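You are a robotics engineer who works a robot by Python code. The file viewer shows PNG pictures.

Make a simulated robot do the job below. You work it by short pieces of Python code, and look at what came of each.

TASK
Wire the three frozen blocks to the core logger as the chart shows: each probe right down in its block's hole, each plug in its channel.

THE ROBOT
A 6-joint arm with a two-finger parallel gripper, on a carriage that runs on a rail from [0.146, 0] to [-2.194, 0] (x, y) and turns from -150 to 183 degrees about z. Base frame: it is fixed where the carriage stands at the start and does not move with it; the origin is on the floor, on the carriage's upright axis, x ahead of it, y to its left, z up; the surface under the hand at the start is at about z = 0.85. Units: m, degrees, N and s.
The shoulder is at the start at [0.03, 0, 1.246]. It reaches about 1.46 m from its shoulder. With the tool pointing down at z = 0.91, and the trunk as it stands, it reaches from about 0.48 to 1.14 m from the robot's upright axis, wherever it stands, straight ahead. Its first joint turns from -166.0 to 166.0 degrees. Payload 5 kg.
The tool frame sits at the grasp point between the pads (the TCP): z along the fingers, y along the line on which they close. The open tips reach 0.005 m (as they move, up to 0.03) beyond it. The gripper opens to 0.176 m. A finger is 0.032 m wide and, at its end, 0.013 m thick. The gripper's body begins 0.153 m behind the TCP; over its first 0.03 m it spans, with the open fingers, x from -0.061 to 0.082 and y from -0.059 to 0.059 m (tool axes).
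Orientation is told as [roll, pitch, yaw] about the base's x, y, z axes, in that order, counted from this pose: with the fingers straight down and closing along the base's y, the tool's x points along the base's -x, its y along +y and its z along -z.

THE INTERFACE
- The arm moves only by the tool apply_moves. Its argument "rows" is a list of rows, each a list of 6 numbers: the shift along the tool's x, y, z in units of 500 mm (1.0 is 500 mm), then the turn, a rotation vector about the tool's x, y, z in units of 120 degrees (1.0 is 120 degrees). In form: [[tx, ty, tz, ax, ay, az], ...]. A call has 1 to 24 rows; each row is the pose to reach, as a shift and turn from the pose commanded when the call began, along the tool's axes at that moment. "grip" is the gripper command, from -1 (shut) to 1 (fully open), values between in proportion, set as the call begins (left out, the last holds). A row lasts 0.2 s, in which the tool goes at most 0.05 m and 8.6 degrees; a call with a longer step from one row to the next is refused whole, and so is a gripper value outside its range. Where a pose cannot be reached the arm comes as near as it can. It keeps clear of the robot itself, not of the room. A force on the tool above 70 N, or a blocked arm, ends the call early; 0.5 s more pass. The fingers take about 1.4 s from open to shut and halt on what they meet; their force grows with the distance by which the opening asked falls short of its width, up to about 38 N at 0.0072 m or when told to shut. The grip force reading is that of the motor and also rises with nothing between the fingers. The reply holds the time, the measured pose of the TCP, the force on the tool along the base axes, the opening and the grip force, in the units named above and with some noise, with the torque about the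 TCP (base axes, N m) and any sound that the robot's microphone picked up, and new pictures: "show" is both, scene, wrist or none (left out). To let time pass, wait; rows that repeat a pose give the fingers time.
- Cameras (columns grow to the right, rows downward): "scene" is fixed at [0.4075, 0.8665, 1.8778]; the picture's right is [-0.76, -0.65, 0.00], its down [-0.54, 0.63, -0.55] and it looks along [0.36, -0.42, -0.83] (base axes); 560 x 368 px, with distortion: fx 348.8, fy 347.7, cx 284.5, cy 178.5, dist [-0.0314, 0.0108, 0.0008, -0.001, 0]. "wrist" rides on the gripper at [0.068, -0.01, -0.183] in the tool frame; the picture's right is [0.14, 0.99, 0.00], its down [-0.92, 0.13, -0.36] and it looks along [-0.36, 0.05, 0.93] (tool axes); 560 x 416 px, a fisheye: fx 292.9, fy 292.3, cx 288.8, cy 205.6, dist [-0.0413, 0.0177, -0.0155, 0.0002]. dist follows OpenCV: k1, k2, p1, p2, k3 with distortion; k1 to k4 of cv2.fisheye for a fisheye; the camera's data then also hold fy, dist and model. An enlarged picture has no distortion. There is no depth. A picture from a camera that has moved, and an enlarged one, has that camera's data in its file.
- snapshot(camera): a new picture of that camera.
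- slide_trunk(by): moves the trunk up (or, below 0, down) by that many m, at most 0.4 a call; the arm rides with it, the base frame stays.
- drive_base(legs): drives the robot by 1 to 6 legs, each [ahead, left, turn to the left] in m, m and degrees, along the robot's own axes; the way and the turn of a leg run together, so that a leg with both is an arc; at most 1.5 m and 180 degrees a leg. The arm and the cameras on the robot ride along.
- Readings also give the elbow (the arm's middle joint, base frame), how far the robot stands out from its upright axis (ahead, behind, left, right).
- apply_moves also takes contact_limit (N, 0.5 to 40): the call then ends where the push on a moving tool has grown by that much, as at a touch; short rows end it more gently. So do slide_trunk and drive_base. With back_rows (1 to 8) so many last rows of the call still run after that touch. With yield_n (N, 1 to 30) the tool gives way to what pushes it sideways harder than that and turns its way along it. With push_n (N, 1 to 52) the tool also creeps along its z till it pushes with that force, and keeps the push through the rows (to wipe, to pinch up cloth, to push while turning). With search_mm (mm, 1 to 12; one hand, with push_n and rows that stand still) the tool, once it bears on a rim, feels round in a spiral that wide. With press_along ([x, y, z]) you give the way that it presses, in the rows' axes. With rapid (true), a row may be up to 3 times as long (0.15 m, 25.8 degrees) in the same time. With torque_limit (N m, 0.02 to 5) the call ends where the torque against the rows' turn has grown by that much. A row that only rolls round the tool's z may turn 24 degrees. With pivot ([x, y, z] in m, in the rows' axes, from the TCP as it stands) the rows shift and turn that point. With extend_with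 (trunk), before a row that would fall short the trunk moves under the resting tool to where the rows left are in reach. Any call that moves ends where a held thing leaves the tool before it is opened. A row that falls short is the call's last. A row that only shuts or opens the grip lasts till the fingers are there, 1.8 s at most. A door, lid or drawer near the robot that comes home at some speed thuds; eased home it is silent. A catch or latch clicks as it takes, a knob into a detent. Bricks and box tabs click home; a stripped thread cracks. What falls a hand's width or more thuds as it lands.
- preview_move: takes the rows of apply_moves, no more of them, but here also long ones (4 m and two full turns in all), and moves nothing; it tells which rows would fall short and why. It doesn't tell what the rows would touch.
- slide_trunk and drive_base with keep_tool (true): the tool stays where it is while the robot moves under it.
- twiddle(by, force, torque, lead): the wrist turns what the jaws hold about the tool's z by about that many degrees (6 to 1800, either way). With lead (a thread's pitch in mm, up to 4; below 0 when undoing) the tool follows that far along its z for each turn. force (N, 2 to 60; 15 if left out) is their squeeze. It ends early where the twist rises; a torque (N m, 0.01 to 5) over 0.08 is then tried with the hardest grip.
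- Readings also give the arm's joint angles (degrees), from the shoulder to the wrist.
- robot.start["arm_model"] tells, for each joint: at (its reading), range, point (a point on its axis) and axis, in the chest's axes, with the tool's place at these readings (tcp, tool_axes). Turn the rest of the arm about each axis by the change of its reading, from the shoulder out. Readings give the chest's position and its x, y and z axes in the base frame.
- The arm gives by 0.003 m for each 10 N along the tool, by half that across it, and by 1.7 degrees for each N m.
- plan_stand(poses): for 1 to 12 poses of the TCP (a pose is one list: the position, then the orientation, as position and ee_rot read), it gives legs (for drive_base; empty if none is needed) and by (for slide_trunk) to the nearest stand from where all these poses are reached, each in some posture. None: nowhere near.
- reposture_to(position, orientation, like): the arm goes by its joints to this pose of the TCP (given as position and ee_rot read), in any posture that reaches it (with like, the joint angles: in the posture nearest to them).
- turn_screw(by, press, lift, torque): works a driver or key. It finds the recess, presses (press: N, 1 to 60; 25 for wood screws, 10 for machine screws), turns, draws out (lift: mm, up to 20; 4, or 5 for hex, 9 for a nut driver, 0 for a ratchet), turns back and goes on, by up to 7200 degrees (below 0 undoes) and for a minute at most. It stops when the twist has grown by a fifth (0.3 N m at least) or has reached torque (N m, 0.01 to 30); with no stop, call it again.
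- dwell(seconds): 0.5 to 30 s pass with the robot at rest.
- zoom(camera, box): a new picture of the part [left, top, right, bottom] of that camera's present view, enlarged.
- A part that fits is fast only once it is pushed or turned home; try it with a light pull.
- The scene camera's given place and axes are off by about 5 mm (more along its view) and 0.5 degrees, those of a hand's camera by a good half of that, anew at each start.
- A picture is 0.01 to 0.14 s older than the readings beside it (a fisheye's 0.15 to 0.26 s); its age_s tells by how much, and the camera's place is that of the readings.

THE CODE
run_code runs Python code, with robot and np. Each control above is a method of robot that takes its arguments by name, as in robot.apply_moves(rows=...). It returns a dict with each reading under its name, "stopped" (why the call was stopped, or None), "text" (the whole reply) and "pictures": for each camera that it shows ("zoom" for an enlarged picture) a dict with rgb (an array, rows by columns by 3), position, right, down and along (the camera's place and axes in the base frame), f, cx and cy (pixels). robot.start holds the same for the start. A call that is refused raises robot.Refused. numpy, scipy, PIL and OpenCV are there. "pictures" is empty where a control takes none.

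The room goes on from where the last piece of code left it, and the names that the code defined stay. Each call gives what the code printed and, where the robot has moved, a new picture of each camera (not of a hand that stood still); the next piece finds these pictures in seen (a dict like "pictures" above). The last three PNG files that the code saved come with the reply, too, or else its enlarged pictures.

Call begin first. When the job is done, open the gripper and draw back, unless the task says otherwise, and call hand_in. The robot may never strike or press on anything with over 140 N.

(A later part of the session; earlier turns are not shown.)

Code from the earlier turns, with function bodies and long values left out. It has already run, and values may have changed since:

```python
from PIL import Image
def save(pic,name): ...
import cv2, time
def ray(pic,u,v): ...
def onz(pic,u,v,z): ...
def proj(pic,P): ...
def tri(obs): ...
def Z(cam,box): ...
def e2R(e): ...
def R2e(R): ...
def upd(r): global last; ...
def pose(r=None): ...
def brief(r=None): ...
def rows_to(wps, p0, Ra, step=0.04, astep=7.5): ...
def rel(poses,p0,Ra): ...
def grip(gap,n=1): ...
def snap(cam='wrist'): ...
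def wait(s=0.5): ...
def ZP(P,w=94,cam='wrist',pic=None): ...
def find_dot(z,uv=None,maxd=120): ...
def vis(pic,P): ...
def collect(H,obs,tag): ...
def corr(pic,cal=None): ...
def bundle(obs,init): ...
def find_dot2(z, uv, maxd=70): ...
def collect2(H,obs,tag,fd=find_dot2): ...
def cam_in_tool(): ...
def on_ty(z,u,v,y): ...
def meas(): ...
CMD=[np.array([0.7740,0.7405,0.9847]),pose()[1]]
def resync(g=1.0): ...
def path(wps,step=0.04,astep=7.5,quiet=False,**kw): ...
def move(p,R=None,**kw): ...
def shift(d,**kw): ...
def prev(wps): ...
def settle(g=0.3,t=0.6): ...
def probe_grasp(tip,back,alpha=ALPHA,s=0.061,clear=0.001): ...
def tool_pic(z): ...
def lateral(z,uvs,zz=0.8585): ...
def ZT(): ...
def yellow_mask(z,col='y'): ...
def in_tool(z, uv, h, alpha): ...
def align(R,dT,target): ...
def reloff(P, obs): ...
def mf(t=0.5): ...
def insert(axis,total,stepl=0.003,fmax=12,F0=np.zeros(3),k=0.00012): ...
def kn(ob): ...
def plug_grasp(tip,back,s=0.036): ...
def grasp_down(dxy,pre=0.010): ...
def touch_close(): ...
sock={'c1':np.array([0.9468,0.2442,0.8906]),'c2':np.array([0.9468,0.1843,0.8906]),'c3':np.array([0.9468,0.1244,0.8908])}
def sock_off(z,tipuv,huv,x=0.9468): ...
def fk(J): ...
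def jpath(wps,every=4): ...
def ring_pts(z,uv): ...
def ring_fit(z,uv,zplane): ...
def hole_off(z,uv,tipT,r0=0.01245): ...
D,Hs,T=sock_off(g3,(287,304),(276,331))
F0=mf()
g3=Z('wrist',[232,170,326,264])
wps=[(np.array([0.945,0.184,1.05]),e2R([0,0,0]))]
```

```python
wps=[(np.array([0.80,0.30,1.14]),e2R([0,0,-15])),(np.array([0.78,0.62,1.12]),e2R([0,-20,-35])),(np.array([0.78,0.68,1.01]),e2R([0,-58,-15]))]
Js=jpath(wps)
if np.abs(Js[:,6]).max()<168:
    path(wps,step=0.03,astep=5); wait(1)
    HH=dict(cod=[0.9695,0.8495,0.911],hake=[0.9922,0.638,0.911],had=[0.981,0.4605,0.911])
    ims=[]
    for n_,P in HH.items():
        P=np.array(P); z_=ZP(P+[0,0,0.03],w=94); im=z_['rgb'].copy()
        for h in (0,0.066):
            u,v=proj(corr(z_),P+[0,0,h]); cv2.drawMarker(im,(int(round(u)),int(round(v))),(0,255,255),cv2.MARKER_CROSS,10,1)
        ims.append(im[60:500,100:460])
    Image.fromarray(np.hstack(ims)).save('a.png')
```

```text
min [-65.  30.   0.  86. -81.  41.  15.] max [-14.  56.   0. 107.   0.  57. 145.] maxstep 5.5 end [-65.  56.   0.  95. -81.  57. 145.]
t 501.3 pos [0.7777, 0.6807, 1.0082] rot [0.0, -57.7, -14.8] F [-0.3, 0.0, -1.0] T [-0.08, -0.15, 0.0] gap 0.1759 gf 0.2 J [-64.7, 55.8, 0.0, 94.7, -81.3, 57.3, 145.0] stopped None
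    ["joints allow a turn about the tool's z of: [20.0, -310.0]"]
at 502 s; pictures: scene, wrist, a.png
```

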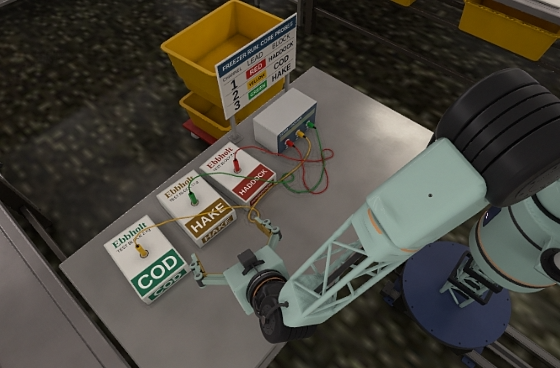

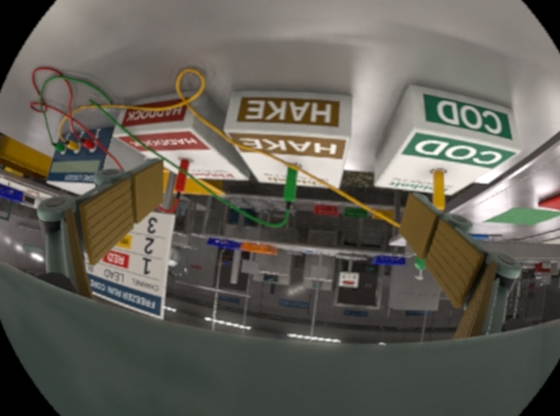

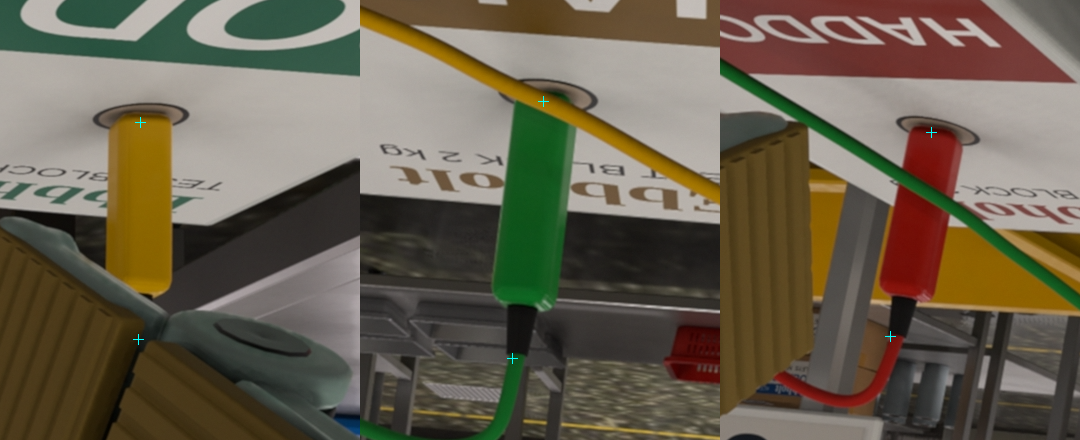

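```python
wps=[(np.array([0.76,0.62,1.13]),e2R([0,-20,-35])),(np.array([0.76,0.30,1.20]),e2R([0,0,-15])),(np.array([0.74,-0.10,1.22]),e2R([0,0,0]))]
jpath(wps); path(wps,step=0.035,astep=6); wait(5); brief()
f1=Z('scene',[95,80,355,310]); f2=ZP(sock['c2']+[-0.02,0,0],w=70,cam='scene'); f3=Z('scene',[205,5,325,120])
```

```text
min [-64.  17.   0.  87. -77.  44. -10.] max [ 10.  54.   0. 118.   0.  55. 142.] maxstep 5.5 end [ 10.  17.   0. 118.   0.  45. -10.]
t 509.3 pos [0.74, -0.0986, 1.2192] rot [0.8, -0.6, 0.1] F [-1.8, 0.1, -0.1] T [-0.03, -0.05, -0.02] gap 0.1759 gf 0.1 J [10.0, 17.2, 0.0, 118.1, 1.3, 44.4, -11.1] stopped None
    ["joints allow a turn about the tool's z of: [180.0, -160.0]"]
t 514.3 pos [0.7403, -0.0988, 1.2189] rot [0.0, 0.0, -0.1] F [-1.5, 0.0, 0.6] T [0.03, 0.02, -0.02] gap 0.1759 gf 0.1 J [9.5, 17.3, 0.0, 117.9, 0.0, 44.7, -9.6] stopped None
    ['mean force: [0.09, 0.0, -0.02]']
at 514 s; pictures: scene, wrist, 891_zoom.png, 893_zoom.png, 894_zoom.png
```

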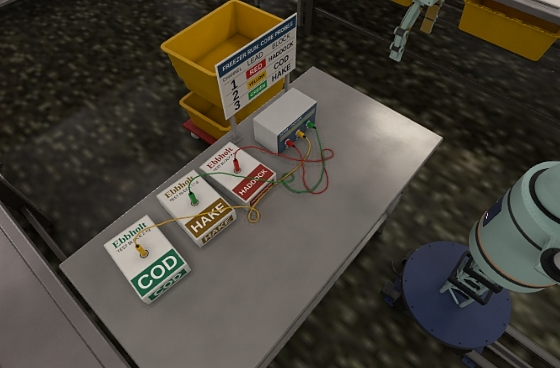

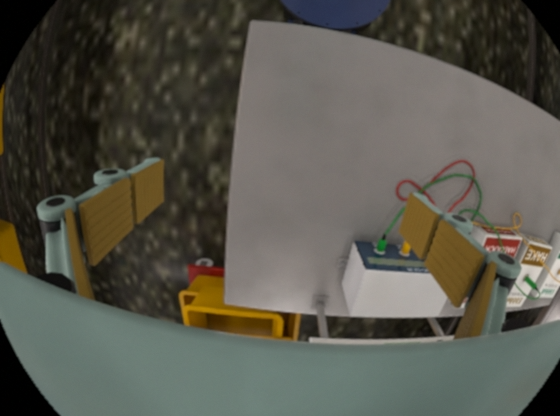

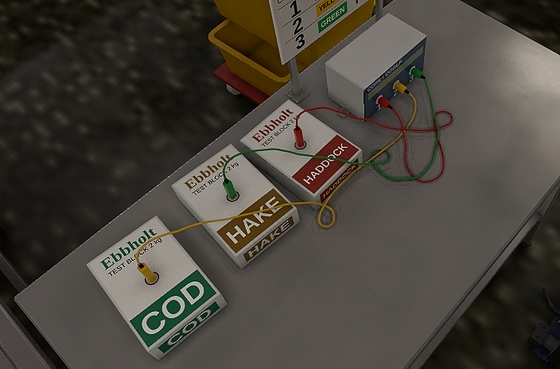

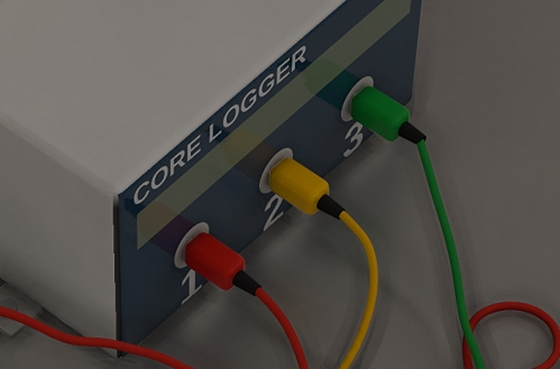

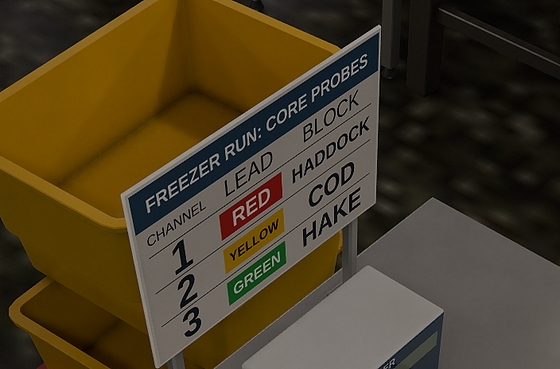

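Request:
hand_in()

```text
Handed in.
```

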